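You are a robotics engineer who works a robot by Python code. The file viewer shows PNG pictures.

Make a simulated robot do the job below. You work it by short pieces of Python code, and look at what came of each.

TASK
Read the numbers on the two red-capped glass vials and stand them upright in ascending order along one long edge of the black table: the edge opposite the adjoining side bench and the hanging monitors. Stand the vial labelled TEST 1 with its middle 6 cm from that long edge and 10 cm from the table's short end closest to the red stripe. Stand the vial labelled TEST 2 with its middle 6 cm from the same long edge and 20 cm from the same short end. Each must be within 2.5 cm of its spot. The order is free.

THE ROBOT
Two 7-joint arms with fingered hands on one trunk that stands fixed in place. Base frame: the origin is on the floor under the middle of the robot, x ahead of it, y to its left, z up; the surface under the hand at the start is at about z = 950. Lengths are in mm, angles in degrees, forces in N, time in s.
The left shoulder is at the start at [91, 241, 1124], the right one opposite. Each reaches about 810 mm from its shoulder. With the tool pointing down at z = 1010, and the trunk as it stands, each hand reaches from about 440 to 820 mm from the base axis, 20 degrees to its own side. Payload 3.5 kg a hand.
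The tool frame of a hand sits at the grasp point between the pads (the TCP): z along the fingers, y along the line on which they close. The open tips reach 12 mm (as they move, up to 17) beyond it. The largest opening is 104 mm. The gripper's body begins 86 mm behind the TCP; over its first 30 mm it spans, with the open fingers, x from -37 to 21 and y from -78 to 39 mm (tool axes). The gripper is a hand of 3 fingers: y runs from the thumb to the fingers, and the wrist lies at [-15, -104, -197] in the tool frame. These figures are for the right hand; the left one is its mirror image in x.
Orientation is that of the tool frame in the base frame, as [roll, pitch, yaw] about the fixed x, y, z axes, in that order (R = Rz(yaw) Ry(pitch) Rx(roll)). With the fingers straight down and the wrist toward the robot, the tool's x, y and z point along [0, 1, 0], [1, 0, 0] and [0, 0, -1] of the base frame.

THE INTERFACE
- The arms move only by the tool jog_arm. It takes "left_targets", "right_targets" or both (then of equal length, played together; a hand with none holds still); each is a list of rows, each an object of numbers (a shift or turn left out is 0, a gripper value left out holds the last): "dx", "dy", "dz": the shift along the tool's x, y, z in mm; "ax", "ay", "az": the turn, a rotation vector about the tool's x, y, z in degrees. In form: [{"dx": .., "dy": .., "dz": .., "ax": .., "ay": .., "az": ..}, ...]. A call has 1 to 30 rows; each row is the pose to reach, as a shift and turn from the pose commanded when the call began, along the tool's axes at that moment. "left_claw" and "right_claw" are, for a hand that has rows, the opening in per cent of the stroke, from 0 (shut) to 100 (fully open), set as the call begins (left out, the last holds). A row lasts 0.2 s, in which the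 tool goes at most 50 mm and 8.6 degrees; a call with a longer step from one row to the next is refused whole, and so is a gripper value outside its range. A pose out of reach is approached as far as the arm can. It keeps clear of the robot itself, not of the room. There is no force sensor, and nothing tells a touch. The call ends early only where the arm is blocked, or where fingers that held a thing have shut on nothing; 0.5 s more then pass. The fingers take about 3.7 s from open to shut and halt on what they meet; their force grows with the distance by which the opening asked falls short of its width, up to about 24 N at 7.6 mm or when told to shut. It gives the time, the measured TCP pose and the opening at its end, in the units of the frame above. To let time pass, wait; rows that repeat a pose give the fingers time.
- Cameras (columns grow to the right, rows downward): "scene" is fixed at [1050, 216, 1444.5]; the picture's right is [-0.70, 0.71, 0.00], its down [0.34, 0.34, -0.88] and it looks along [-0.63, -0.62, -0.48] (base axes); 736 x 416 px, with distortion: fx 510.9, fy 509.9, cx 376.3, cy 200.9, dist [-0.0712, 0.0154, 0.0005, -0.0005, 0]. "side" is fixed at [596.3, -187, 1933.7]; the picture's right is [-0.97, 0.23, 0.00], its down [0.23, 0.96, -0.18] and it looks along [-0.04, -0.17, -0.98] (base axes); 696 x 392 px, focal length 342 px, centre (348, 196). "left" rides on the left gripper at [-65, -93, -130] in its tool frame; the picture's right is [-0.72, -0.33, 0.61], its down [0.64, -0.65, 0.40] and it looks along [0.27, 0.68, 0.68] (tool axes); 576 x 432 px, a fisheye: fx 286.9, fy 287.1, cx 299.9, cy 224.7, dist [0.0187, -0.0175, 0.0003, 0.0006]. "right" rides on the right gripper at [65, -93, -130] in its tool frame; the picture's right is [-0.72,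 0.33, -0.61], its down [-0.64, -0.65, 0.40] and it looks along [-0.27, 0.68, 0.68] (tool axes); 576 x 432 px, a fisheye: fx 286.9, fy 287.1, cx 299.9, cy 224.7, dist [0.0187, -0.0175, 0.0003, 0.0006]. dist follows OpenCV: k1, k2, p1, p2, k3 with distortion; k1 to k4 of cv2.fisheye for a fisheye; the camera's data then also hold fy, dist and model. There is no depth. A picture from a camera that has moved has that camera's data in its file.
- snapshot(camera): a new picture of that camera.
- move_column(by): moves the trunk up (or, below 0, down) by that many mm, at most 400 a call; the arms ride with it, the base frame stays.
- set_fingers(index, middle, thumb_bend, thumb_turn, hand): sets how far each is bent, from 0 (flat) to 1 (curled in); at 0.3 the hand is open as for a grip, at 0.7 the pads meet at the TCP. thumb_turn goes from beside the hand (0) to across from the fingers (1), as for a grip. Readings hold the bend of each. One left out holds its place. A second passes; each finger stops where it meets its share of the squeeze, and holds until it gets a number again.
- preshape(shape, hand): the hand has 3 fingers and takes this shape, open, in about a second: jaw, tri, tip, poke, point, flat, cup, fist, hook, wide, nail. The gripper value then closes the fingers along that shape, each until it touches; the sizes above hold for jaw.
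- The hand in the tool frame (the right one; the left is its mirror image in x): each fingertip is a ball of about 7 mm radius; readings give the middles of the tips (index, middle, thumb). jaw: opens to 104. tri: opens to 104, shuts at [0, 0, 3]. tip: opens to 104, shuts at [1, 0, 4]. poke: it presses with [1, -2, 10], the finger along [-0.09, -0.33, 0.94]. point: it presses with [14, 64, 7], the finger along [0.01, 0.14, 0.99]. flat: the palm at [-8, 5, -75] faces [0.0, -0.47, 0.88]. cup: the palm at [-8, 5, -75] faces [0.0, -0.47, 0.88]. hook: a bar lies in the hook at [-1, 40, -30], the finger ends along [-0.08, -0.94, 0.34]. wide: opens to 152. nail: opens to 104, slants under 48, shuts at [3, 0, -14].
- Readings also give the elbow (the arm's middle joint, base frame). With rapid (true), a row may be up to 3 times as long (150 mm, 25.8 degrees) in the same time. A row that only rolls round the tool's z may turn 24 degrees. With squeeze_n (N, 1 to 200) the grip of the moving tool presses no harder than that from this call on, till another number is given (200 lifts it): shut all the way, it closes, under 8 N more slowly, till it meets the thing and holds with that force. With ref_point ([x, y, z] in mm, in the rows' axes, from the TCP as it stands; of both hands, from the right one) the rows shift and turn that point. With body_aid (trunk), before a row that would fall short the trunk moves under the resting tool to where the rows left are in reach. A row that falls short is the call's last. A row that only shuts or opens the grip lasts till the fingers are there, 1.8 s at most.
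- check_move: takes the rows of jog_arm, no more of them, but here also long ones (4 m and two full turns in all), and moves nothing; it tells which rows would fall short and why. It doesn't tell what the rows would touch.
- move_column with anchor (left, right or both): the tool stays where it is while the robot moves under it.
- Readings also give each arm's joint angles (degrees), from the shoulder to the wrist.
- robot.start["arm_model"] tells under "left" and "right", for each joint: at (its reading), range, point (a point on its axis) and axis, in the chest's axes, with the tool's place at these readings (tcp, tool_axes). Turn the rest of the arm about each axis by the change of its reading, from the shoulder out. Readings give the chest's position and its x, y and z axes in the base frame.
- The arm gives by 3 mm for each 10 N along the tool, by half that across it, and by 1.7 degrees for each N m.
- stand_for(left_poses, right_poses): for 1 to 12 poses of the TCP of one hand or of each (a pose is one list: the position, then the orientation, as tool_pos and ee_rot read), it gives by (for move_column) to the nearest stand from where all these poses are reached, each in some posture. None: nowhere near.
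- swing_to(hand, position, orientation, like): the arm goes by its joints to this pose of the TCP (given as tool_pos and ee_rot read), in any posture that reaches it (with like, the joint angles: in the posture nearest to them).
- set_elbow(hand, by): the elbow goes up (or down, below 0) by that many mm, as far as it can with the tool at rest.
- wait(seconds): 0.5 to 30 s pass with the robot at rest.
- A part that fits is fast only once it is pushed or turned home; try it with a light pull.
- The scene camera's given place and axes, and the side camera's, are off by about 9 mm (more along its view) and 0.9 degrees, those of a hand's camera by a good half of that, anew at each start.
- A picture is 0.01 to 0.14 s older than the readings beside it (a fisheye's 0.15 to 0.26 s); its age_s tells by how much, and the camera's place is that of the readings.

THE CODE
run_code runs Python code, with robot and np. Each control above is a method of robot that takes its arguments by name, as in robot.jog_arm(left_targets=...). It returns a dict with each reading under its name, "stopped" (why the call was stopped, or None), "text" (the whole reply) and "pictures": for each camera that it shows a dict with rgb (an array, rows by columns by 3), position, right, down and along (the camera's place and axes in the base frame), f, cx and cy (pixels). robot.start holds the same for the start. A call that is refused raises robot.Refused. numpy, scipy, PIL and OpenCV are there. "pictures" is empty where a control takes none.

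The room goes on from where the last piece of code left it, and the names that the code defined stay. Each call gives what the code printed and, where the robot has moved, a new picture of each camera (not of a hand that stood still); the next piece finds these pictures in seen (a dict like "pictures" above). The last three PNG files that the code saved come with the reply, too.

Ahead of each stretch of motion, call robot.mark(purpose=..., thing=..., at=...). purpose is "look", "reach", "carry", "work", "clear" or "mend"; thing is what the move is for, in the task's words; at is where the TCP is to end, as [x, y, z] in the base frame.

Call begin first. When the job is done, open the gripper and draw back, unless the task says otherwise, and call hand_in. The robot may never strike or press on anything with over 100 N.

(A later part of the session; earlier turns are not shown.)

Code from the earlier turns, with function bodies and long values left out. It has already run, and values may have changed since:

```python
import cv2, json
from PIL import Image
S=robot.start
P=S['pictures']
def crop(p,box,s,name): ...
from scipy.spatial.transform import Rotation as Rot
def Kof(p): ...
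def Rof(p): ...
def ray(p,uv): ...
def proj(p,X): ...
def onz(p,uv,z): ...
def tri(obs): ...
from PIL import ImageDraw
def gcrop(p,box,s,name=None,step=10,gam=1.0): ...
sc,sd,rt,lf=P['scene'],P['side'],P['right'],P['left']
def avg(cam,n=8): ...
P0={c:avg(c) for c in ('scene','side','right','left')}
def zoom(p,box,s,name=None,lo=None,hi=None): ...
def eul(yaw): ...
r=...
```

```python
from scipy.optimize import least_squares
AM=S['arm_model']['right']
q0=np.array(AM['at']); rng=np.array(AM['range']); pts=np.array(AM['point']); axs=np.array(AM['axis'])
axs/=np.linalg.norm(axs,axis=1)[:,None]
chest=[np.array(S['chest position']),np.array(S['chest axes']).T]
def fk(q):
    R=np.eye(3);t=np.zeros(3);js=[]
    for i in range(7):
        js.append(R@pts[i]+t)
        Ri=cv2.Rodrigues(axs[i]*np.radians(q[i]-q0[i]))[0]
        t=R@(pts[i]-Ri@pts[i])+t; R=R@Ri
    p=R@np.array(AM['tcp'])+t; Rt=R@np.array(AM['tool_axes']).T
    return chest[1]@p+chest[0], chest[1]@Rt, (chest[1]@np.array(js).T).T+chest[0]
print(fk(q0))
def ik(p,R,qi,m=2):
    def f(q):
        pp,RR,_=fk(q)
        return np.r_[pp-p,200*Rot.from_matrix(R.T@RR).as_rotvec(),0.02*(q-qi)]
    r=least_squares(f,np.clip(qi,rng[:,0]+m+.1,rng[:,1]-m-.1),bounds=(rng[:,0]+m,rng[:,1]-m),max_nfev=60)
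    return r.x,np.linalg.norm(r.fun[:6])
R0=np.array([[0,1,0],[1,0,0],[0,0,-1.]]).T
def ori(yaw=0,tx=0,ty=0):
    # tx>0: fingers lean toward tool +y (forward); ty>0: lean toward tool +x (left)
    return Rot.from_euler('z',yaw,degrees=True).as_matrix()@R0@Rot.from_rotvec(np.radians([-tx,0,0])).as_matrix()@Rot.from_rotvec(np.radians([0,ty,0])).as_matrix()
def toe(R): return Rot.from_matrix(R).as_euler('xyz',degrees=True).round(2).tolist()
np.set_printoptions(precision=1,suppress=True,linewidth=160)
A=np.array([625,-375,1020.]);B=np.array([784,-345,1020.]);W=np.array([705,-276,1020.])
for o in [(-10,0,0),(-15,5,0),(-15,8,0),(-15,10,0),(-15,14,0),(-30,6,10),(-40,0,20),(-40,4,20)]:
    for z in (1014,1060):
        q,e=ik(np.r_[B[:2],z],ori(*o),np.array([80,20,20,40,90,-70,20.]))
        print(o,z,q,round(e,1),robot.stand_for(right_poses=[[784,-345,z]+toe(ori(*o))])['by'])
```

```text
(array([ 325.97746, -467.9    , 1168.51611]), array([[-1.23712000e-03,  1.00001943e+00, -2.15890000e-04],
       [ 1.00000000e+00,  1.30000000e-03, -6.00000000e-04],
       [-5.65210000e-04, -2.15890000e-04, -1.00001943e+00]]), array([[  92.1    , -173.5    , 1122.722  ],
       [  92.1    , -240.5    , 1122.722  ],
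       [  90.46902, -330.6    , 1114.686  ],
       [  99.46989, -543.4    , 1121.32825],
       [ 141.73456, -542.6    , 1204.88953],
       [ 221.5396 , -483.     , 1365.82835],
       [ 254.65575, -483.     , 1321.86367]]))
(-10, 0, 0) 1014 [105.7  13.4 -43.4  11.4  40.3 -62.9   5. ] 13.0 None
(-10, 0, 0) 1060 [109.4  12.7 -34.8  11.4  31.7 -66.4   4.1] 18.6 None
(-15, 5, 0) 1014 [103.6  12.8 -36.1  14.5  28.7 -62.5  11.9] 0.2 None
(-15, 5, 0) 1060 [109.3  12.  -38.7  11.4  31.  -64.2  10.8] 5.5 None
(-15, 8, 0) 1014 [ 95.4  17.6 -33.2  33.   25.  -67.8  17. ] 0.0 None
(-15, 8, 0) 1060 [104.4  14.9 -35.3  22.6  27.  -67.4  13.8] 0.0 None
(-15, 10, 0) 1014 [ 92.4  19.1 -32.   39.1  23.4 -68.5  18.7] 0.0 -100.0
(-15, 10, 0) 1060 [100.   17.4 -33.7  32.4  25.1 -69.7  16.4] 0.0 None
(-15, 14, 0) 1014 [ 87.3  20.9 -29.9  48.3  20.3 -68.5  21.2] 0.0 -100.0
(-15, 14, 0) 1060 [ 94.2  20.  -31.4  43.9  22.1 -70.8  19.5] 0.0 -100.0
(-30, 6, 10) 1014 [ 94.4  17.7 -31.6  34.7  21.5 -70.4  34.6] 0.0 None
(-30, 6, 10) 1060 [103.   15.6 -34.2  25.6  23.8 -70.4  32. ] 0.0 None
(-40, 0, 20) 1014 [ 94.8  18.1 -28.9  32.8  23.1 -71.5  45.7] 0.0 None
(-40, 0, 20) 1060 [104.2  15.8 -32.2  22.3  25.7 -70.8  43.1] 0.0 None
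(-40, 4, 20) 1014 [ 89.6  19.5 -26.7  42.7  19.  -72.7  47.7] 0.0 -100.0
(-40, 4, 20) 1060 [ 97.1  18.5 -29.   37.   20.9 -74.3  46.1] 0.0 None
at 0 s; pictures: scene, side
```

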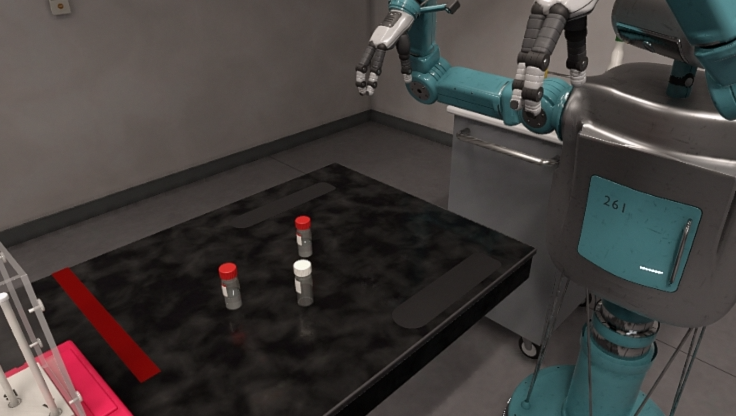

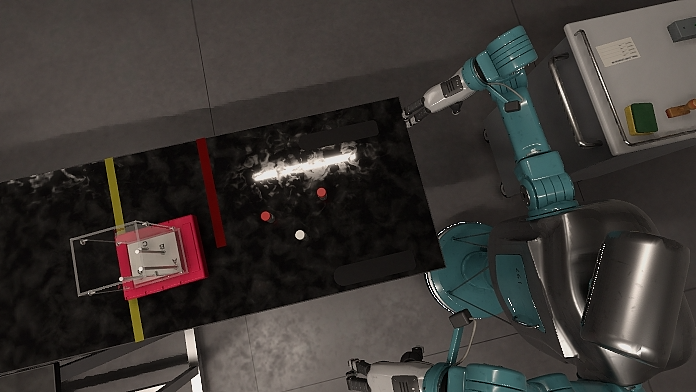

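```python
from scipy.spatial.transform import Slerp, RotationSpline
from scipy.interpolate import PchipInterpolator, CubicSpline
cur=[np.array(S['right_tool_pos'],float),Rot.from_euler('xyz',S['right_ee_rot'],degrees=True).as_matrix()]
def row(p,R,c=None):
    c=c or cur
    d=c[1].T@(np.array(p,float)-c[0]); a=Rot.from_matrix(c[1].T@R).as_rotvec(degrees=True)
    return dict(zip(('dx','dy','dz','ax','ay','az'),map(float,np.r_[d,a])))
for o in [(-10,0,0),(-15,5,0),(-15,8,0),(-15,10,0),(-15,12,0),(-25,9,7)]:
    r=robot.check_move(right_targets=[row([600,-450,1100],ori(*o)),row([770,-345,1060],ori(*o)),row([784,-345,1014],ori(*o))])
    print(o,r['text'])
camT=np.array([65,-93,-130.]); RcT=cur[1].T@Rof(rt)
print(cur[1].T@(rt['position']-cur[0]))
def campred(p,R):
    c=dict(rt); M=R@RcT; c.update(position=p+R@camT,right=M[:,0],down=M[:,1],along=M[:,2]); return c
# free-picture mask
mask=np.zeros((432,576),np.uint8); cv2.circle(mask,(300,225),325,255,-1)
cv2.fillPoly(mask,[np.array([[228,345],[290,290],[325,235],[295,205],[375,140],[500,165],[545,190],[576,170],[576,432],[500,432],[480,370],[410,290],[290,360],[245,378]])],0)
mask[:2]=0;mask[-2:]=0;mask[:,:2]=0
dist=cv2.distanceTransform(mask,cv2.DIST_L2,5)-cv2.distanceTransform(255-mask,cv2.DIST_L2,5)
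hand=np.array([[6,59,3,9],[-11,59,4,9],[0,-60,2,9],[-3,62,-30,20],[-3,50,-65,24],[-3,20,-100,28],[0,-55,-35,14],[0,-50,-80,22],[-8,-30,-120,40],[-12,-70,-165,42],[-15,-104,-197,55],[65,-93,-130,30]],float)
def clear(p,R,vs):
    h=p+hand[:,:3]@R.T; c=[(h[:,2]-hand[:,3]-950).min()]
    for v in vs:
        dr=np.maximum(np.hypot(*(h[:,:2]-v[:2]).T)-14,0); dz=np.maximum(h[:,2]-1020,0)
        c.append((np.hypot(dr,dz)-hand[:,3]).min())
    return np.array(c)
rs=np.random.default_rng(0); cand=[]
sh=np.array([92,-240.5,1123])
for i in range(150000):
    o=(rs.uniform(0,90),rs.uniform(0,60),rs.uniform(-50,50))
    az=rs.uniform(-135,-80);el=rs.uniform(20,55);D=rs.uniform(100,220)
    L=np.r_[A[:2],982]; cpos=L+D*np.array([np.cos(np.radians(el))*np.cos(np.radians(az)),np.cos(np.radians(el))*np.sin(np.radians(az)),np.sin(np.radians(el))])
    R=ori(*o); p=cpos-R@camT
    if np.linalg.norm(p+R@[-15,-104,-197]-sh)>565: continue
    if clear(p,R,[A,B,W]).min()<30: continue
    uv=proj(campred(p,R),L)[0]
    if not(0<=uv[0]<575 and 0<=uv[1]<431) or dist[int(uv[1]),int(uv[0])]<30: continue
    score=np.cos(np.radians(el))*np.cos(np.radians(az+70))**.7/D*1000
    cand.append((score,o,az,el,D,p,uv))
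cand.sort(key=lambda c:-c[0]); print(len(cand))
for c in cand[:25]:
    q,e=ik(c[5],ori(*c[1]),np.array([60,50,20,60,90,-70,20.]))
    print(round(c[0],2),np.array(c[1]),np.array(c[2:5]),c[5],c[6],q,round(e,1))
```

```text
(-10, 0, 0) right hand would fall short: row 2, 3 (row 2: joint 2 at its end (1 is at the shoulder); short by 55.0 mm and 0.0 degrees; no clear posture reaches the last pose from here; it does with the tool turned by [17.0, -25.0, 0.0] degrees about the base axes; with body_aid the robot looks for a place from which the rows are in reach)
right fingertips at the last pose, as now bent (base frame): [[842.0, -350.0, 1012.0], [840.0, -366.0, 1011.0], [726.0, -335.0, 1013.0]]
(-15, 5, 0) right hand would fall short: row 2, 3 (row 2: joint 1, 2 at its end (1 is at the shoulder); short by 32.0 mm and 0.0 degrees; another posture of the arm reaches the last pose; with body_aid the robot looks for a place from which the rows are in reach)
right fingertips at the last pose, as now bent (base frame): [[841.0, -355.0, 1017.0], [838.0, -371.0, 1016.0], [727.0, -330.0, 1008.0]]
(-15, 8, 0) right hand would fall short: row 2, 3 (row 2: joint 1, 2 at its end (1 is at the shoulder); short by 20.0 mm and 0.0 degrees; another posture of the arm reaches the last pose; with body_aid the robot looks for a place from which the rows are in reach)
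right fingertips at the last pose, as now bent (base frame): [[841.0, -355.0, 1020.0], [838.0, -371.0, 1019.0], [727.0, -330.0, 1005.0]]
(-15, 10, 0) right hand would fall short: row 2, 3 (row 2: joint 1, 2 at its end (1 is at the shoulder); short by 12.0 mm and 0.0 degrees; another posture of the arm reaches the last pose; with body_aid the robot looks for a place from which the rows are in reach)
right fingertips at the last pose, as now bent (base frame): [[841.0, -354.0, 1022.0], [838.0, -371.0, 1021.0], [728.0, -331.0, 1003.0]]
(-15, 12, 0) right hand would fall short: row 2, 3 (row 2: joint 2 at its end (1 is at the shoulder); short by 7.0 mm and 0.0 degrees; another posture of the arm reaches the last pose; with body_aid the robot looks for a place from which the rows are in reach)
right fingertips at the last pose, as now bent (base frame): [[841.0, -354.0, 1024.0], [837.0, -371.0, 1023.0], [728.0, -331.0, 1001.0]]
(-25, 9, 7) right hand would fall short: row 2, 3 (row 2: joint 1, 2 at its end (1 is at the shoulder); short by 11.0 mm and 0.0 degrees; another posture of the arm reaches the last pose; with body_aid the robot looks for a place from which the rows are in reach)
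right fingertips at the last pose, as now bent (base frame): [[839.0, -364.0, 1022.0], [833.0, -380.0, 1019.0], [731.0, -321.0, 1004.0]]
[  63.7  -92.9 -130.2]
4093
6.67 [ 71.4  40.9 -45. ] [-115.6   24.4  106.3] [ 745.8 -410.9 1052. ] [ 65.2 112.9] [  74.2   31.6    7.4   42.7   87.2  -68.4 -100.5] 0.0
6.45 [ 64.5  40.6 -42.2] [-114.7   22.1  113.2] [ 748.7 -434.1 1045.1] [70.7 81.6] [ 73.1  33.1   6.6  43.7  85.7 -64.4 -97.1] 0.0
6.25 [ 67.1  46.1 -38.6] [-122.7   24.1  102.8] [ 738.  -405.3 1048.8] [ 62.1 167.5] [ 71.2  31.2   9.5  45.9  88.7 -68.2 -94. ] 0.0
6.22 [ 67.7  36.  -41.3] [-115.2   21.1  117.5] [ 743.7 -425.8 1034.7] [105.5  89.1] [ 75.6  33.5   4.   40.6  84.5 -68.7 -99.2] 0.0
6.17 [ 76.8  56.6 -43.3] [-124.5   20.6  103.7] [ 724.1 -395.8 1068.6] [ 46.5 223.7] [ 72.   29.   17.8  41.   94.6 -74.9 -99.1] 0.0
6.15 [ 56.4  23.  -39.9] [-114.9   29.5  111.2] [ 755.2 -446.3 1019.6] [113.1  34.3] [ 75.3  36.5  -9.   48.5  73.7 -59.6 -84.8] 0.0
6.14 [ 54.6  42.5 -37.1] [-120.2   21.9  110.5] [ 744.5 -447.7 1038.6] [62.2 89.9] [ 67.2  34.5   5.9  52.3  84.1 -57.6 -86.2] 0.0
6.11 [ 75.8  34.5 -47.4] [-117.4   35.7  101.2] [ 747.  -385.8 1060.7] [ 43.  138.2] [ 75.4  31.3   2.6  46.5  85.2 -69.4 -99.7] 0.0
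6.09 [ 61.5  34.2 -41.6] [-116.7   33.8  104.8] [ 755.6 -423.  1047.9] [44.5 95.5] [ 73.2  33.9  -0.7  49.6  80.8 -60.6 -89.1] 0.0
6.05 [ 58.1  54.3 -35.7] [-126.3   21.6  101.8] [ 735.9 -426.5 1055.3] [ 34.7 174.7] [ 65.   30.3  14.9  52.9  90.2 -61.1 -88.5] 0.0
5.99 [ 71.8  23.4 -48.1] [-110.7   39.   106.8] [ 760.2 -400.8 1050.8] [68.1 69. ] [ 78.6  32.8  -5.5  45.8  78.7 -66.  -99. ] 0.0
5.99 [ 78.1  24.6 -45.3] [-118.    32.6  106.2] [ 739.5 -381.4 1036.9] [111.6 128.7] [  77.    32.5   -3.1   45.8   82.   -73.4 -101.3] 0.0
5.97 [ 58.   30.  -44.5] [-127.8   21.3  100.5] [ 739.4 -433.4 1024.2] [133.2  78. ] [ 63.2  37.8  -3.2  63.1  78.1 -53.8 -81.8] 0.0
5.94 [ 73.4  38.3 -39.9] [-122.    29.3  104.6] [ 735.5 -386.  1045.3] [ 78.9 176.5] [ 75.4  31.5   4.3  43.2  86.4 -73.2 -96.7] 0.0
5.93 [ 72.8  43.8 -44.5] [-119.5   26.7  111.3] [ 736.9 -407.  1062.6] [ 49.6 152.7] [ 73.2  31.7   9.3  44.8  88.9 -70.1 -98.4] 0.0
5.93 [ 67.1  39.4 -43.9] [-123.3   29.5  102.3] [ 742.2 -408.2 1053.8] [ 55.2 141. ] [ 69.1  32.7   4.9  53.3  85.5 -63.4 -91.8] 0.0
5.92 [ 63.9  35.1 -49.6] [-115.5   22.8  121.5] [ 745.8 -451.9 1054. ] [87.3 39.4] [ 68.6  35.5   4.   53.4  83.4 -58.5 -95.3] 0.0
5.88 [ 72.7  49.7 -43.9] [-125.1   25.1  104. ] [ 730.5 -400.  1065.7] [ 43.9 195.1] [ 69.4  30.1  13.2  48.8  91.4 -69.5 -95.8] 0.0
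5.85 [ 78.7  53.5 -45.6] [-124.5   20.2  109.7] [ 720.2 -397.6 1068.2] [ 56.8 212.2] [ 71.4  29.8  16.7  43.1  94.2 -75.4 -99.7] 0.0
5.78 [ 52.6  19.7 -42.1] [-123.    30.6  104.4] [ 747.7 -448.8 1016.7] [128.8  39.4] [ 70.4  39.8 -13.4  59.3  69.  -55.1 -74.2] 0.0
5.77 [ 63.6  46.7 -29.6] [-125.9   26.2  103.7] [ 733.2 -394.3 1039.9] [ 76.  211.1] [ 73.4  31.2   8.2  42.2  88.2 -71.4 -89.9] 0.0
5.76 [ 57.9  57.4 -27.2] [-127.5   26.   100.9] [ 734.2 -405.5 1058.4] [ 33.2 243.6] [ 69.7  29.4  15.3  45.3  91.9 -67.6 -87.8] 0.0
5.75 [ 87.7  30.5 -49.7] [-117.7   22.6  121.6] [ 717.9 -382.7 1046.3] [132.4 154.4] [  76.9   32.5    4.3   41.2   87.8  -81.7 -109.7] 0.0
5.69 [ 55.9  50.3 -27.4] [-127.    20.9  107.2] [ 732.2 -417.3 1037.1] [ 73.3 187.9] [ 68.2  31.8  11.2  47.6  89.  -66.  -86. ] 0.0
5.66 [ 65.8  50.4 -31.1] [-125.1   30.7  102.8] [ 735.1 -389.  1056.5] [ 42.3 238.8] [ 74.9  30.2  10.3  40.3  89.7 -72.3 -91.4] 0.0
at 0 s; pictures: scene, side
```

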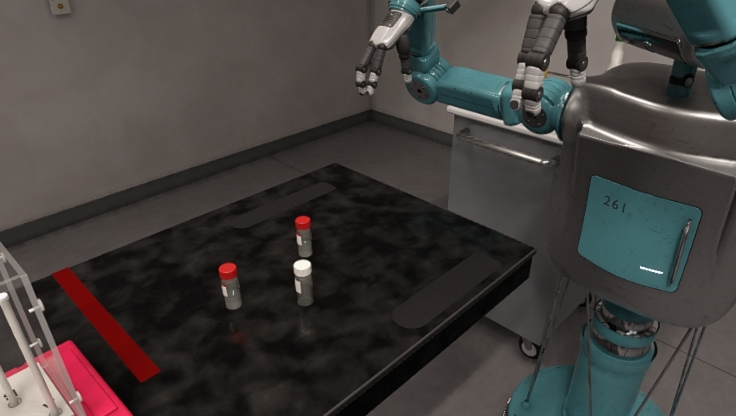

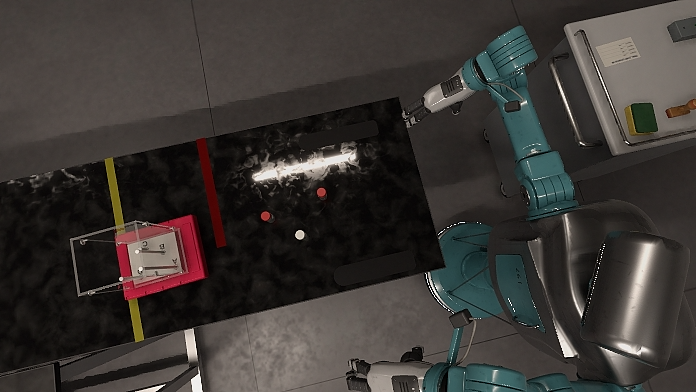

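```python
def view(p,R,v):
    c=campred(np.array(p,float),R); L=np.r_[v[:2],982]; d=c['position']-L
    return np.array([np.degrees(np.arctan2(d[1],d[0])),np.degrees(np.arcsin(d[2]/np.linalg.norm(d))),np.linalg.norm(d)]),proj(c,L)[0]
for p,o in [([745,-440,1055],(55,28,-35)),([745,-430,1060],(60,30,-40)),([735,-435,1055],(55,25,-30)),([720,-440,1050],(50,22,-22)),([750,-425,1062],(62,30,-42))]:
    p=np.array(p,float);R=ori(*o)
    q,e=ik(p,R,np.array([85,40,-15,50,75,-65,-80.]))
    js=fk(q)[2]
    print(p,o,'\n A',view(p,R,A),'B',view(p,R,B),'\n clr',clear(p,R,[A,B,W]),'q',q,round(e,1),'elbow',js[3],'wrist',js[5])
    r=robot.check_move(right_targets=[row([560,-490,1110],ori(o[0]/2,o[1]*.7,o[2]/2)),row(p,R),row([775,-355,1065],ori(-10,11,0)),row([784,-345,1014],ori(-12,10,0))])
    print(r['text'])
print(r.keys())
```

```text
[ 745. -440. 1055.] (55, 28, -35) 
 A (array([-120.5,   42.3,  134.3]), array([ 41.8, 124.5])) B (array([-151.1,   20.7,  255.7]), array([193.6, 198.3])) 
 clr [ 66.4  70.2  58.5 125.8] q [ 78.2  38.9 -11.4  49.5  78.7 -62.  -78.1] 0.0 elbow [ 322.  -425.7 1054.4] wrist [ 563.7 -523.2 1156.3]
right hand would fall short: row 3, 4 (row 3: joint 1, 2 at its end (1 is at the shoulder); short by 6.0 mm and 4.0 degrees; another posture of the arm reaches the last pose; with body_aid the robot looks for a place from which the rows are in reach)
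right fingertips at the last pose, as now bent (base frame): [[841.0, -351.0, 1022.0], [839.0, -368.0, 1021.0], [727.0, -334.0, 1003.0]]
[ 745. -430. 1060.] (60, 30, -40) 
 A (array([-121.1,   40. ,  126.8]), array([ 42.6, 120.7])) B (array([-151.6,   18.9,  251.4]), array([186.2, 210.8])) 
 clr [ 69.7  63.8  60.  118.4] q [ 75.1  38.5  -8.7  52.6  81.8 -60.9 -82.8] 0.0 elbow [ 318.5 -425.  1042. ] wrist [ 559.7 -520.4 1147.1]
right hand would fall short: row 2, 3, 4 (row 2: joint 1, 5 at its end (1 is at the shoulder); short by 8.0 mm and 1.0 degrees; another posture of the arm reaches the last pose; with body_aid the robot looks for a place from which the rows are in reach)
right fingertips at the last pose, as now bent (base frame): [[841.0, -351.0, 1022.0], [839.0, -368.0, 1021.0], [727.0, -334.0, 1003.0]]
[ 735. -435. 1055.] (55, 25, -30) 
 A (array([-123.2,   45.6,  148.9]), array([ 57.6, 157.1])) B (array([-151.5,   23.4,  267.8]), array([208.8, 211.7])) 
 clr [ 69.1  83.2  54.8 115.6] q [ 82.3  39.  -14.   46.1  77.9 -67.9 -76.1] 0.0 elbow [ 326.9 -424.8 1070.5] wrist [ 567.3 -525.3 1172.5]
right hand would fall short: row 3, 4 (row 3: joint 1, 2 at its end (1 is at the shoulder); short by 6.0 mm and 4.0 degrees; another posture of the arm reaches the last pose; with body_aid the robot looks for a place from which the rows are in reach)
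right fingertips at the last pose, as now bent (base frame): [[841.0, -351.0, 1022.0], [839.0, -368.0, 1021.0], [727.0, -334.0, 1003.0]]
[ 720. -440. 1050.] (50, 22, -22) 
 A (array([-127.1,   47.7,  165.3]), array([ 80.2, 185. ])) B (array([-152.3,   25.6,  283.1]), array([227.8, 211. ])) 
 clr [ 66.8  93.5  55.6 113.7] q [ 85.1  39.7 -16.4  44.1  75.5 -72.7 -69.2] 0.0 elbow [ 327.4 -427.  1082.5] wrist [ 566.4 -529.8 1185.7]
right hand would fall short: row 3, 4 (row 3: joint 1, 2 at its end (1 is at the shoulder); short by 6.0 mm and 3.0 degrees; another posture of the arm reaches the last pose; with body_aid the robot looks for a place from which the rows are in reach)
right fingertips at the last pose, as now bent (base frame): [[841.0, -351.0, 1022.0], [839.0, -368.0, 1021.0], [727.0, -334.0, 1003.0]]
[ 750. -425. 1062.] (62, 30, -42) 
 A (array([-118.9,   40.7,  122. ]), array([ 35.4, 112.4])) B (array([-151.4,   18.9,  245.3]), array([182.1, 213.4])) 
 clr [ 71.7  58.9  59.7 116.8] q [ 75.7  37.6  -8.5  51.4  82.4 -60.6 -85.7] 0.0 elbow [ 322.  -421.1 1043.2] wrist [ 564.1 -517.4 1145.5]
right hand would fall short: row 2, 3, 4 (row 2: joint 1, 5 at its end (1 is at the shoulder); short by 14.0 mm and 2.0 degrees; another posture of the arm reaches the last pose; with body_aid the robot looks for a place from which the rows are in reach)
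right fingertips at the last pose, as now bent (base frame): [[841.0, -351.0, 1022.0], [839.0, -368.0, 1021.0], [727.0, -334.0, 1003.0]]
dict_keys(['stopped', 'text', 'right hand would fall short', 'right fingertips at the last pose, as now bent (base frame)', 'pictures'])
at 0 s; pictures: scene, side
```

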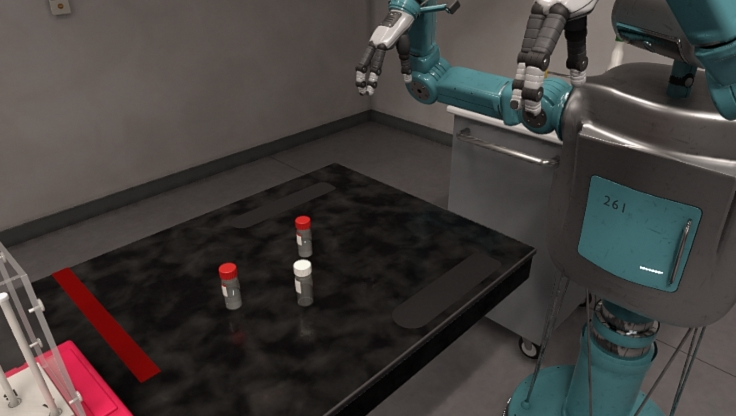

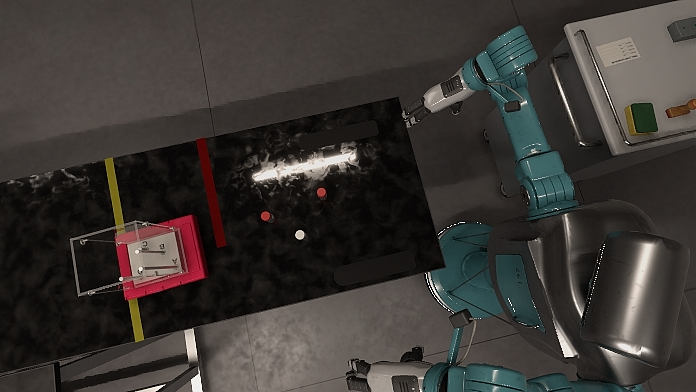

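```python
for p,o in [([752,-438,1048],(57,28,-36)),([752,-432,1048],(60,28,-38))]:
    p=np.array(p,float);R=ori(*o)
    q,e=ik(p,R,np.array([80,40,-10,50,75,-65,-80.]))
    print(p,o,q,e,view(p,R,A),view(p,R,B))
    for s in np.linspace(0,1,11):
        pp,RR,js=fk(q0+(q-q0)*s); print(round(s,1),pp,clear(pp,RR,[A,B,W]),js[3],js[5])
```

```text
[ 752. -438. 1048.] (57, 28, -36) [ 79.6  36.5  -8.6  44.8  77.6 -63.2 -83.7] 0.0030459663287333546 (array([-116.1,   39.8,  127.4]), array([ 46.8, 102.6])) (array([-149.7,   19.2,  247.7]), array([198.8, 195.9]))
0.0 [ 326.  -467.9 1168.5] [205.5 272.7 418.3 375.6] [  99.5 -543.4 1121.3] [ 221.5 -483.  1365.8]
0.1 [ 348.6 -495.8 1160.7] [193.8 262.6 405.1 369.6] [ 101.7 -542.1 1095.3] [ 228.  -535.2 1345. ]
0.2 [ 376.3 -522.  1146.5] [173.2 249.5 388.1 360.6] [ 111.1 -538.3 1070.1] [ 240.8 -581.4 1314.4]
0.3 [ 410.3 -543.4 1127. ] [147.4 231.7 365.2 346.3] [ 127.3 -531.9 1047.5] [ 262.1 -618.1 1277.1]
0.4 [ 451.  -556.8 1104.1] [118.8 208.2 334.8 325. ] [ 149.5 -522.8 1028.9] [ 292.9 -642.6 1237.2]
0.5 [ 497.9 -560.1 1080.6] [ 90.6 179.3 296.  296. ] [ 176.6 -511.1 1015.8] [ 332.8 -653.5 1199.3]
0.6 [ 549.6 -552.2 1059.5] [ 66.1 147.6 249.1 259.9] [ 207.2 -496.8 1009.3] [ 379.8 -650.2 1167.4]
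0.7 [ 603.6 -533.5 1043.8] [ 48.5 118.9 195.8 218.9] [ 239.6 -480.1 1010.2] [ 430.9 -633.5 1145. ]
0.8 [ 657.  -506.  1035.7] [ 40.3 104.1 139.2 177.4] [ 272.1 -460.9 1018.7] [ 482.3 -605.3 1134.1]
0.9 [ 707.2 -472.9 1036.8] [ 43.4 105.7  85.4 142.5] [ 302.8 -439.7 1034.8] [ 530.3 -568.1 1135.2]
1.0 [ 752. -438. 1048.] [ 59.4  64.5  50.5 122. ] [ 329.9 -416.6 1057.7] [ 571.7 -525.2 1147.7]
[ 752. -432. 1048.] (60, 28, -38) [ 79.1  36.2  -7.9  44.9  79.  -63.8 -86.8] 0.003906209450916795 (array([-115.8,   38.4,  124.6]), array([54.1, 98.8])) (array([-149.7,   18.4,  245.9]), array([200.7, 202.7]))
0.0 [ 326.  -467.9 1168.5] [205.5 272.7 418.3 375.6] [  99.5 -543.4 1121.3] [ 221.5 -483.  1365.8]
0.1 [ 348.1 -495.6 1160.4] [193.6 262.7 405.3 369.6] [ 101.7 -542.1 1095.1] [ 227.9 -535.3 1344.9]
0.2 [ 375.6 -521.5 1146.1] [172.7 249.3 388.3 360.4] [ 111.  -538.2 1069.8] [ 240.5 -581.6 1314.1]
0.3 [ 409.3 -542.5 1126.4] [146.6 231.2 365.3 345.7] [ 127.1 -531.7 1046.9] [ 261.7 -618.4 1276.5]
0.4 [ 449.9 -555.6 1103.5] [117.9 207.2 334.7 324. ] [ 149.3 -522.6 1028.1] [ 292.4 -643.  1236.3]
0.5 [ 496.8 -558.4 1080.1] [ 89.7 177.6 295.6 294.4] [ 176.4 -510.8 1014.8] [ 332.3 -653.9 1198. ]
0.6 [ 548.6 -550.  1059.2] [ 65.4 144.8 248.2 257.5] [ 207.  -496.3 1008.1] [ 379.4 -650.5 1165.7]
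0.7 [ 602.8 -530.8 1043.7] [ 47.9 114.9 194.2 215.5] [ 239.5 -479.4 1008.7] [ 430.6 -633.7 1142.9]
0.8 [ 656.5 -502.5 1035.7] [ 40.   99.2 136.8 172.8] [ 272.1 -460.1 1017. ] [ 482.3 -605.2 1131.5]
0.9 [ 706.9 -468.3 1036.9] [ 43.3 101.2  81.9 136.5] [ 302.9 -438.6 1032.8] [ 530.6 -567.6 1132.2]
1.0 [ 752. -432. 1048.] [ 59.4  62.4  47.  115.4] [ 330.3 -415.3 1055.5] [ 572.3 -524.1 1144.4]
at 0 s; pictures: none, as the robot has not moved
```

```python
print('trolley',tri([(sc,(447,108)),(sd,(564.5,25))]), 'handle',tri([(sc,(458,133)),(sd,(551,60))]))
pL=np.array([752,-436,1049.]);RL=ori(58,28,-37)
qL,e=ik(pL,RL,np.array([92,38,-30,45,70,-60,-70.]))
print(qL,e,view(pL,RL,A))
for s in np.linspace(0,1,11):
    pp,RR,js=fk(q0+(qL-q0)*s); print(round(s,1),pp,clear(pp,RR,[A,B,W]),js[3],js[5])
```

```text
trolley (array([-283.4, -766.1,  908.3]), [2.7, 2.7]) handle (array([-237. , -680. ,  855.3]), [4.1, 4.1])
[ 80.1  39.7 -17.3  45.4  86.  -59.6 -83.9] 0.005973090685050282 (array([-116.2,   39.6,  126.4]), array([ 48. , 101.3]))
0.0 [ 326.  -467.9 1168.5] [205.5 272.7 418.3 375.6] [  99.5 -543.4 1121.3] [ 221.5 -483.  1365.8]
0.1 [ 350.1 -491.6 1159.2] [192.9 258.6 401.6 365.1] [ 102.3 -542.2 1096.8] [ 232.  -533.3 1344.7]
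0.2 [ 379.6 -513.5 1144.7] [172.2 241.2 380.7 351.4] [ 111.7 -538.8 1073.1] [ 248.4 -577.4 1314.3]
0.3 [ 415.3 -530.9 1125.9] [146.9 219.4 354.3 332.8] [ 127.6 -532.9 1051.8] [ 272.4 -612.1 1277.7]
0.4 [ 457.1 -541.1 1104.3] [119.5 192.8 321.  308.2] [ 149.  -524.6 1034.3] [ 304.9 -634.9 1238.9]
0.5 [ 504.4 -542.2 1082.5] [ 92.7 162.1 280.5 277.2] [ 175.2 -513.9 1022. ] [ 345.2 -644.3 1202. ]
0.6 [ 555.5 -533.7 1062.8] [ 69.5 130.3 233.4 240.6] [ 204.6 -500.8 1015.9] [ 391.2 -640.3 1171. ]
0.7 [ 608.2 -516.  1047.8] [ 52.5 104.3 181.3 201. ] [ 235.8 -485.3 1016.7] [ 440.  -623.7 1148.7]
0.8 [ 660.  -491.6 1039.5] [ 44.   95.3 127.8 163.1] [ 267.  -467.7 1024.7] [ 488.4 -596.9 1137.1]
0.9 [ 708.5 -463.6 1039.4] [ 46.  102.9  79.  133.8] [ 296.6 -448.1 1039.9] [ 533.  -562.5 1136.7]
1.0 [ 752. -436. 1049.] [ 60.4  63.6  50.1 120.2] [ 323.1 -426.8 1061.6] [ 571.2 -524.1 1147.1]
at 0 s; pictures: none, as the robot has not moved
```

```python
qL,e=ik(pL,RL,np.array([92,44,-40,45,100,-50,-85.]))
print(qL,e)
ok=True
for s in np.linspace(0,1,11):
    pp,RR,js=fk(q0+(qL-q0)*s); c=clear(pp,RR,[A,B,W]); print(round(s,1),pp,c,js[3]); ok&=c.min()>40
def upd(r):
    global last
    last=r
    print(r['stopped'],'t',r['t'],r['right_tool_pos'],r['right_ee_rot'],'w',r['right_grip_width'],'\n q',r['right_joint angles'],'elbow',r['right_elbow'],'chest',r['chest position'],'\n tips',r['right_fingertips'])
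    chest[0]=np.array(r['chest position']);chest[1]=np.array(r['chest axes']).T
if ok and e<1:
    robot.mark(purpose='look',thing='numbers on the red-capped vials',at=pL.tolist())
    r=robot.swing_to(hand='right',position=pL.tolist(),orientation=toe(RL),like=qL.tolist())
    upd(r); cur=[pL.copy(),RL.copy()]
    P1=avg('right'); uv=proj(P1,np.r_[A[:2],985])[0].astype(int); print(uv)
    zoom(P1,(0,30,160,180),7,'a.png'); zoom(P1,(150,150,260,250),9,'b.png')
```

```text
[ 84.7  46.1 -38.5  45.4 104.3 -51.8 -84.7] 0.0017356930989153897
0.0 [ 326.  -467.9 1168.5] [205.5 272.7 418.3 375.6] [  99.5 -543.4 1121.3]
0.1 [ 353.1 -482.9 1156.2] [191.1 250.6 394.6 356. ] [ 103.6 -542.4 1099.8]
0.2 [ 386.  -495.6 1140.7] [169.7 225.1 366.5 333. ] [ 113.8 -539.5 1079. ]
0.3 [ 424.8 -504.3 1122.7] [145.  195.7 332.8 305.9] [ 129.6 -534.7 1060.5]
0.4 [ 468.8 -507.1 1103.3] [119.1 162.9 293.4 274.2] [ 150.5 -527.7 1045.8]
0.5 [ 516.9 -503.1 1084. ] [ 94.4 128.3 249.3 238.4] [ 175.4 -518.6 1035.9]
0.6 [ 567.3 -492.5 1066.3] [ 72.8  96.6 201.6 200. ] [ 203.  -507.4 1031.8]
0.7 [ 617.9 -477.1 1052. ] [ 56.4  77.4 152.5 162.7] [ 231.9 -494.3 1034.2]
0.8 [ 666.6 -459.8 1042.8] [ 47.   81.3 104.8 132.4] [ 260.6 -479.4 1043.2]
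0.9 [ 711.7 -444.7 1040.9] [ 47.3  89.8  66.1 116.8] [ 287.4 -463.1 1058.6]
1.0 [ 752. -436. 1049.] [ 60.4  63.6  50.1 120.2] [ 311.1 -445.5 1080. ]
None t 3.4 [751.5, -435.4, 1048.4] [146.3, 32.3, 128.4] w 103.6 
 q [83.7, 45.1, -35.2, 45.2, 101.4, -52.7, -84.7] elbow [314.0, -441.2, 1076.4] chest [72.6, 0.0, 1126.6] 
 tips [[6.1, 57.6, 2.7], [-10.4, 58.4, 3.4], [0.6, -59.1, 1.3]]
[50 93]
at 3 s; pictures: scene, right, side, a.png, b.png
```

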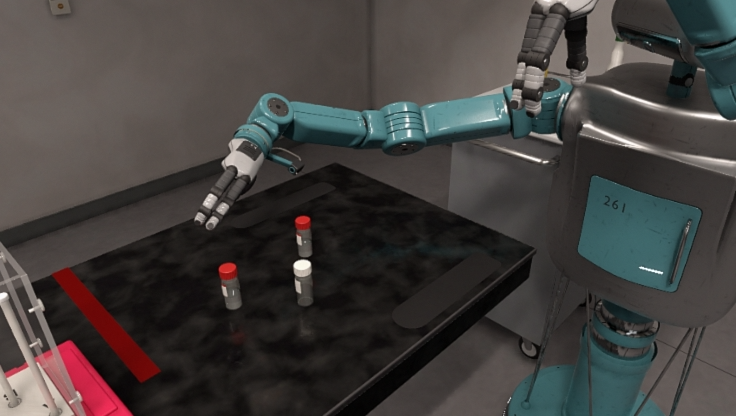

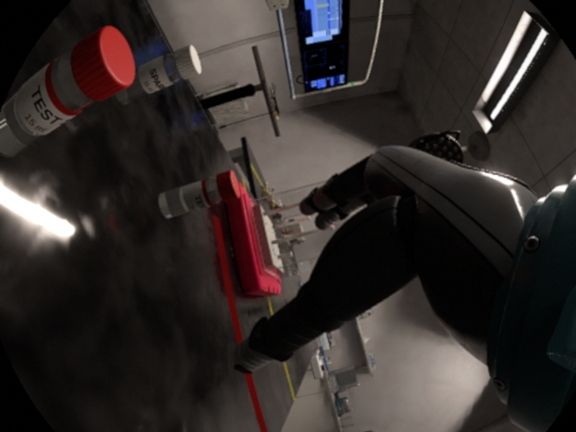

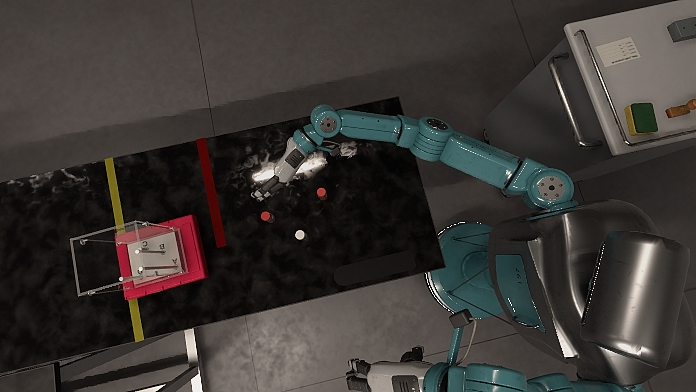

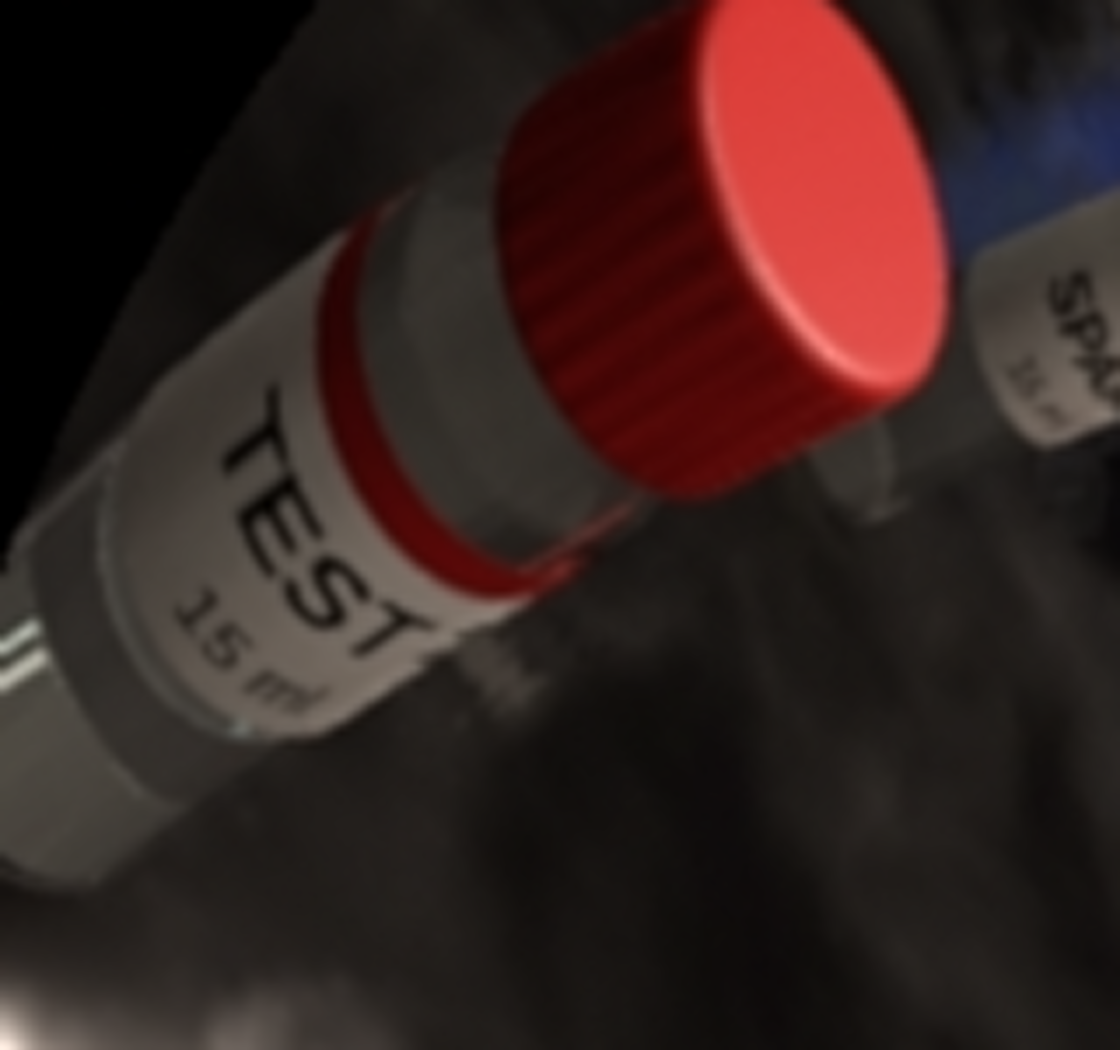

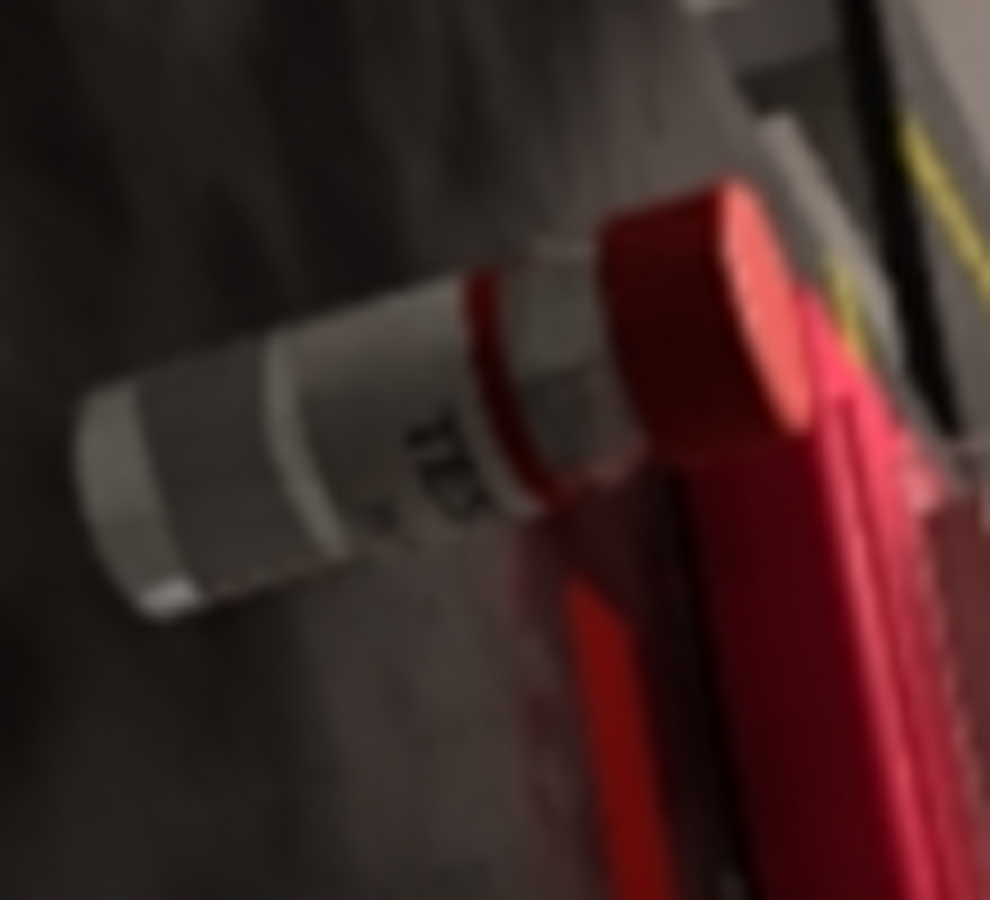

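```python
def virt(p,X,half=45,n=900):
    o=np.array(p['position']); d=X-o; D=np.linalg.norm(d); d=d/D
    r=np.cross(d,[0,0,1]); r/=np.linalg.norm(r); dn=np.cross(d,r)
    g=np.linspace(-half,half,n); U,V=np.meshgrid(g,g)
    uv=proj(p,(X+U[...,None]*r+V[...,None]*dn).reshape(-1,3)).reshape(n,n,2).astype(np.float32)
    return cv2.remap(p['rgb'].astype(np.float32),uv[...,0],uv[...,1],cv2.INTER_CUBIC)
def sv(a,name,lo=0,hi=255,gam=1): Image.fromarray((np.clip((a-lo)/(hi-lo),0,1)**gam*255).astype(np.uint8)).save(name)
def unwrap(p,c,r=12.7,a0=-170,a1=0,z0=965,z1=1005,s=25):
    az=np.radians(np.linspace(a0,a1,int(np.radians(a1-a0)*r*s))); z=np.linspace(z1,z0,int((z1-z0)*s)); AZ,Z=np.meshgrid(az,z)
    X=np.stack([c[0]+r*np.cos(AZ),c[1]+r*np.sin(AZ),Z],-1)
    uv=proj(p,X.reshape(-1,3)).reshape(*AZ.shape,2).astype(np.float32)
    return cv2.remap(p['rgb'].astype(np.float32),uv[...,0],uv[...,1],cv2.INTER_CUBIC)
def captop(p,X,rad,red=True):
    uv=proj(p,X)[0]; a=p['rgb'].astype(float); yy,xx=np.mgrid[:a.shape[0],:a.shape[1]]
    m=(np.hypot(xx-uv[0],yy-uv[1])<rad)&((a[...,0]>120)&(a[...,0]>2*a[...,1]) if red else (a.min(2)>140))
    n,l,st,ce=cv2.connectedComponentsWithStats(m.astype(np.uint8)); i=1+np.argmax(st[1:,4]); return ce[i],(l==i)
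for nm,X,rad,red in (('A',A,50,True),('B',B,20,True),('W',W,22,False)):
    c1,m=captop(P1,X,rad,red); c0,_=captop(P0['right'],X,12,red)
    print(nm,c1,proj(P1,X),c0,tri([(P1,c1),(P0['right'],c0)]),onz(P1,c1,1020))
    cs=cv2.findContours(m.astype(np.uint8),cv2.RETR_EXTERNAL,cv2.CHAIN_APPROX_NONE)[0][0][:,0]
    Q=np.array([onz(P1,u,1020) for u in cs.astype(float)])[:,:2]
    s=np.linalg.lstsq(np.c_[2*Q,np.ones(len(Q))],(Q**2).sum(1),rcond=None)[0]; print('  circle',s[:2],np.sqrt(s[2]+s[:2]@s[:2]))
    if nm=='A': cA=s[:2]
sv(virt(P1,np.r_[A[:2],985]),'a.png',0,130)
sv(unwrap(P1,cA),'b.png',10,110)
```

```text
A [117.   55.7] [[123.1  49.8]] [259.4 126.5] (array([ 627.1, -372.5, 1015.5]), [0.2, 0.2]) [ 623.1 -380.9 1020. ]
  circle [ 623.5 -380.2] 10.597568124594709
B [239.6 189.9] [[239.2 183.3]] [282.1  87.6] (array([ 795. , -342.3, 1014.2]), [3.5, 3.5]) [ 781.6 -352.3 1020. ]
  circle [ 785.4 -346.8] 22.8859343587291
W [195.2  58.7] [[200.3  57.2]] [239.5  75.6] (array([ 707.2, -272.3, 1015. ]), [0.1, 0.1]) [ 694.2 -292.1 1020. ]
  circle [ 694.5 -291.7] 10.048421030462917
at 3 s; pictures: a.png, b.png
```

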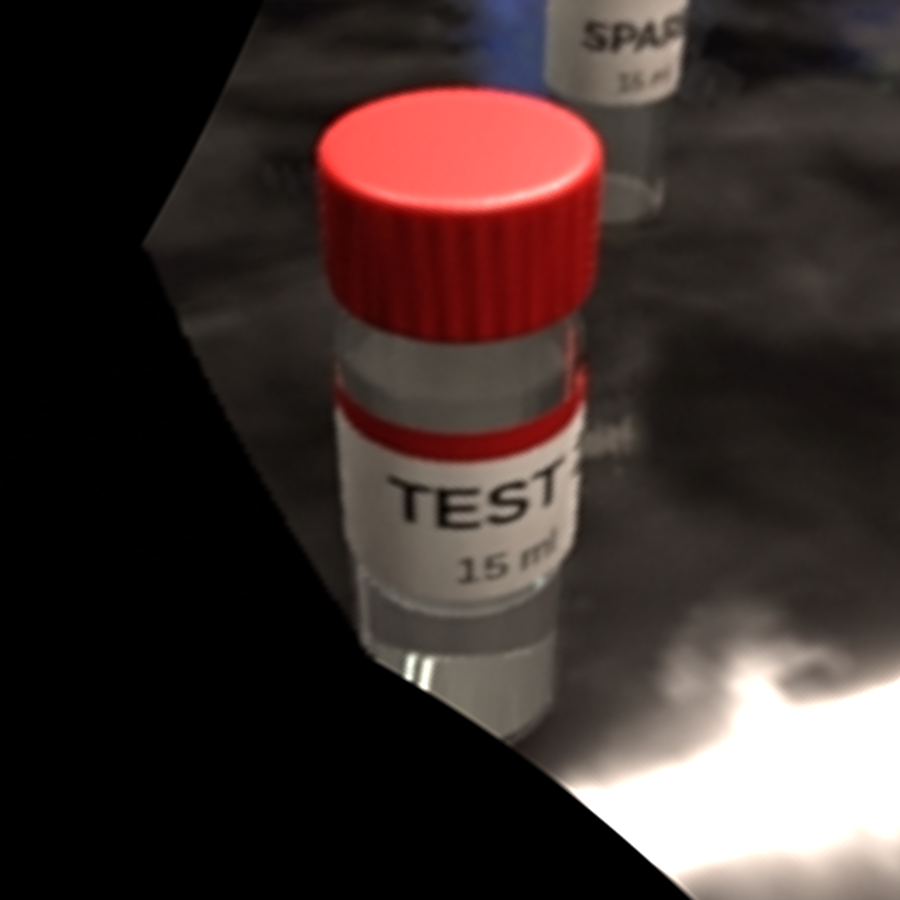

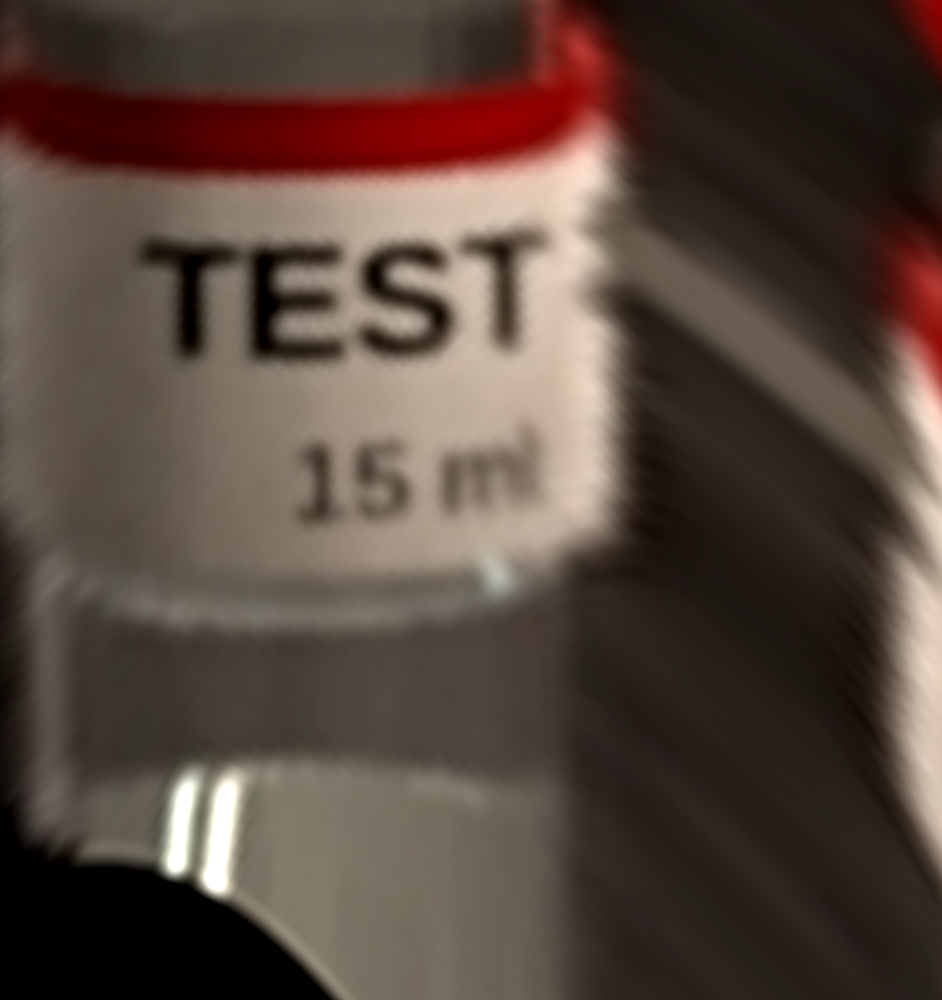

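```python
A=np.array([627,-373,1016.]);B=np.array([788,-344,1016.]);W=np.array([707,-273,1016.])
from scipy.optimize import minimize
def ev(x):
    p=x[:3];R=ori(*x[3:]); v,uv=view(p,R,A)
    c=campred(p,R); Dg=np.r_[A[:2]+11*np.array([np.cos(np.radians(-37)),np.sin(np.radians(-37))]),986]
    u=proj(c,Dg)[0]; d=c['position']-Dg; D=np.linalg.norm(d); n=np.array([np.cos(np.radians(-37)),np.sin(np.radians(-37)),0])
    area=(d@n)/D*(287/D)**2
    ins=min(u[0],u[1],325-np.hypot(u[0]-300,u[1]-225))
    return dict(v=v,u=u,area=area,ins=ins,reach=np.linalg.norm(p+R@[-15,-104,-197]-sh),clr=clear(p,R,[A,B,W]),rot=np.degrees(Rot.from_matrix(RL.T@R).magnitude()),mv=np.linalg.norm(p-pL))
for azt in (-100,-95,-90,-85,-80):
    f=lambda x:(lambda e:e['rot']+.15*e['mv']-8*e['area'])(ev(x))
    g=lambda x:(lambda e:np.r_[e['v'][0]-azt,e['ins']-22,572-e['reach'],e['clr']-32,52-e['v'][1]])(ev(x))
    r=minimize(f,np.r_[pL+[0,20,10],75,28,-45],constraints=dict(type='ineq',fun=g),method='SLSQP',options=dict(maxiter=300))
    e=ev(r.x); q,er=ik(r.x[:3],ori(*r.x[3:]),np.array(last['right_joint angles']))
    print(azt,r.x,{k:np.round(v,1) for k,v in e.items()},'\n   ',q,round(er,1))
    print('   ',robot.check_move(right_targets=[row(r.x[:3],ori(*r.x[3:]))])['text'].split('\n')[0])
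for o in [(-15,5,0),(-15,8,0),(-15,10,0),(-15,12,0),(0,12,0)]:
    print(o,robot.check_move(right_targets=[row([782,-344,1050],ori(*o)),row([788,-344,1010],ori(*o))])['text'].split('\n')[0])
```

```text
-100 [ 784.9 -421.7 1026.4   60.5   33.6  -42. ] {'v': array([-99.5,  26. ,  84.6]), 'u': array([75.1, 22. ]), 'area': np.float64(4.0), 'ins': np.float64(22.0), 'reach': np.float64(572.0), 'clr': array([ 33. ,  32. ,  32. , 111.5]), 'rot': np.float64(7.1), 'mv': np.float64(42.3)} 
    [  82.6   37.5  -28.9   33.9  107.1  -49.2 -100.7] 0.0
    every row is in reach
-95 [ 773.7 -377.9 1047.3   83.9   29.   -59. ] {'v': array([-95. ,  21.5,  81.7]), 'u': array([131.3,  22. ]), 'area': np.float64(5.6), 'ins': np.float64(22.0), 'reach': np.float64(572.0), 'clr': array([32. , 32. , 41.8, 74.8]), 'rot': np.float64(24.6), 'mv': np.float64(62.0)} 
    [  81.8   35.4  -23.5   33.7  113.   -60.2 -122.6] 0.0
    every row is in reach
-90 [ 767.5 -351.8 1036.2   93.    16.5  -62.5] {'v': array([-90. ,  21.5,  81.7]), 'u': array([194.6,  22. ]), 'area': np.float64(6.9), 'ins': np.float64(22.0), 'reach': np.float64(572.0), 'clr': array([32. , 32. , 40.6, 36.7]), 'rot': np.float64(36.1), 'mv': np.float64(86.6)} 
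    [  83.8   34.5  -27.9   33.7  110.1  -65.8 -131.1] 0.0
    every row is in reach
-85 [ 760.3 -429.5 1065.6   95.2   -8.6  -91.5] {'v': array([-85. ,  10. , 173.3]), 'u': array([391.7,  22. ]), 'area': np.float64(1.9), 'ins': np.float64(22.0), 'reach': np.float64(572.0), 'clr': array([32. , 32. , 32. , 73.7]), 'rot': np.float64(69.0), 'mv': np.float64(19.7)} 
    [  77.1   33.4    2.8   36.3   91.4  -72.7 -170. ] 2.2
    every row is in reach
-80 [ 770.4 -430.3 1075.1   91.4  -13.7 -100.5] {'v': array([-80. ,   9.8, 176.4]), 'u': array([446.9,  22. ]), 'area': np.float64(2.0), 'ins': np.float64(22.0), 'reach': np.float64(572.0), 'clr': array([32. , 32. , 32. , 77.2]), 'rot': np.float64(77.4), 'mv': np.float64(32.5)} 
    [  70.1   32.3    4.6   48.8   90.1  -65.2 -170. ] 17.7
    right hand would fall short: row 1 (row 1: joint 7 at its end (1 is at the shoulder); short by 3.0 mm and 7.0 degrees; another posture of the arm reaches the last pose; with body_aid the robot looks for a place from which the rows are in reach)
(-15, 5, 0) right hand would fall short: row 2 (row 2: the arm is stretched; short by 20.0 mm and 1.0 degrees; the last pose is in reach with the trunk moved by -50.0 mm; with body_aid the robot looks for a place from which the rows are in reach)
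(-15, 8, 0) every row is in reach
(-15, 10, 0) every row is in reach
(-15, 12, 0) every row is in reach
(0, 12, 0) every row is in reach
at 3 s; pictures: scene, side
```

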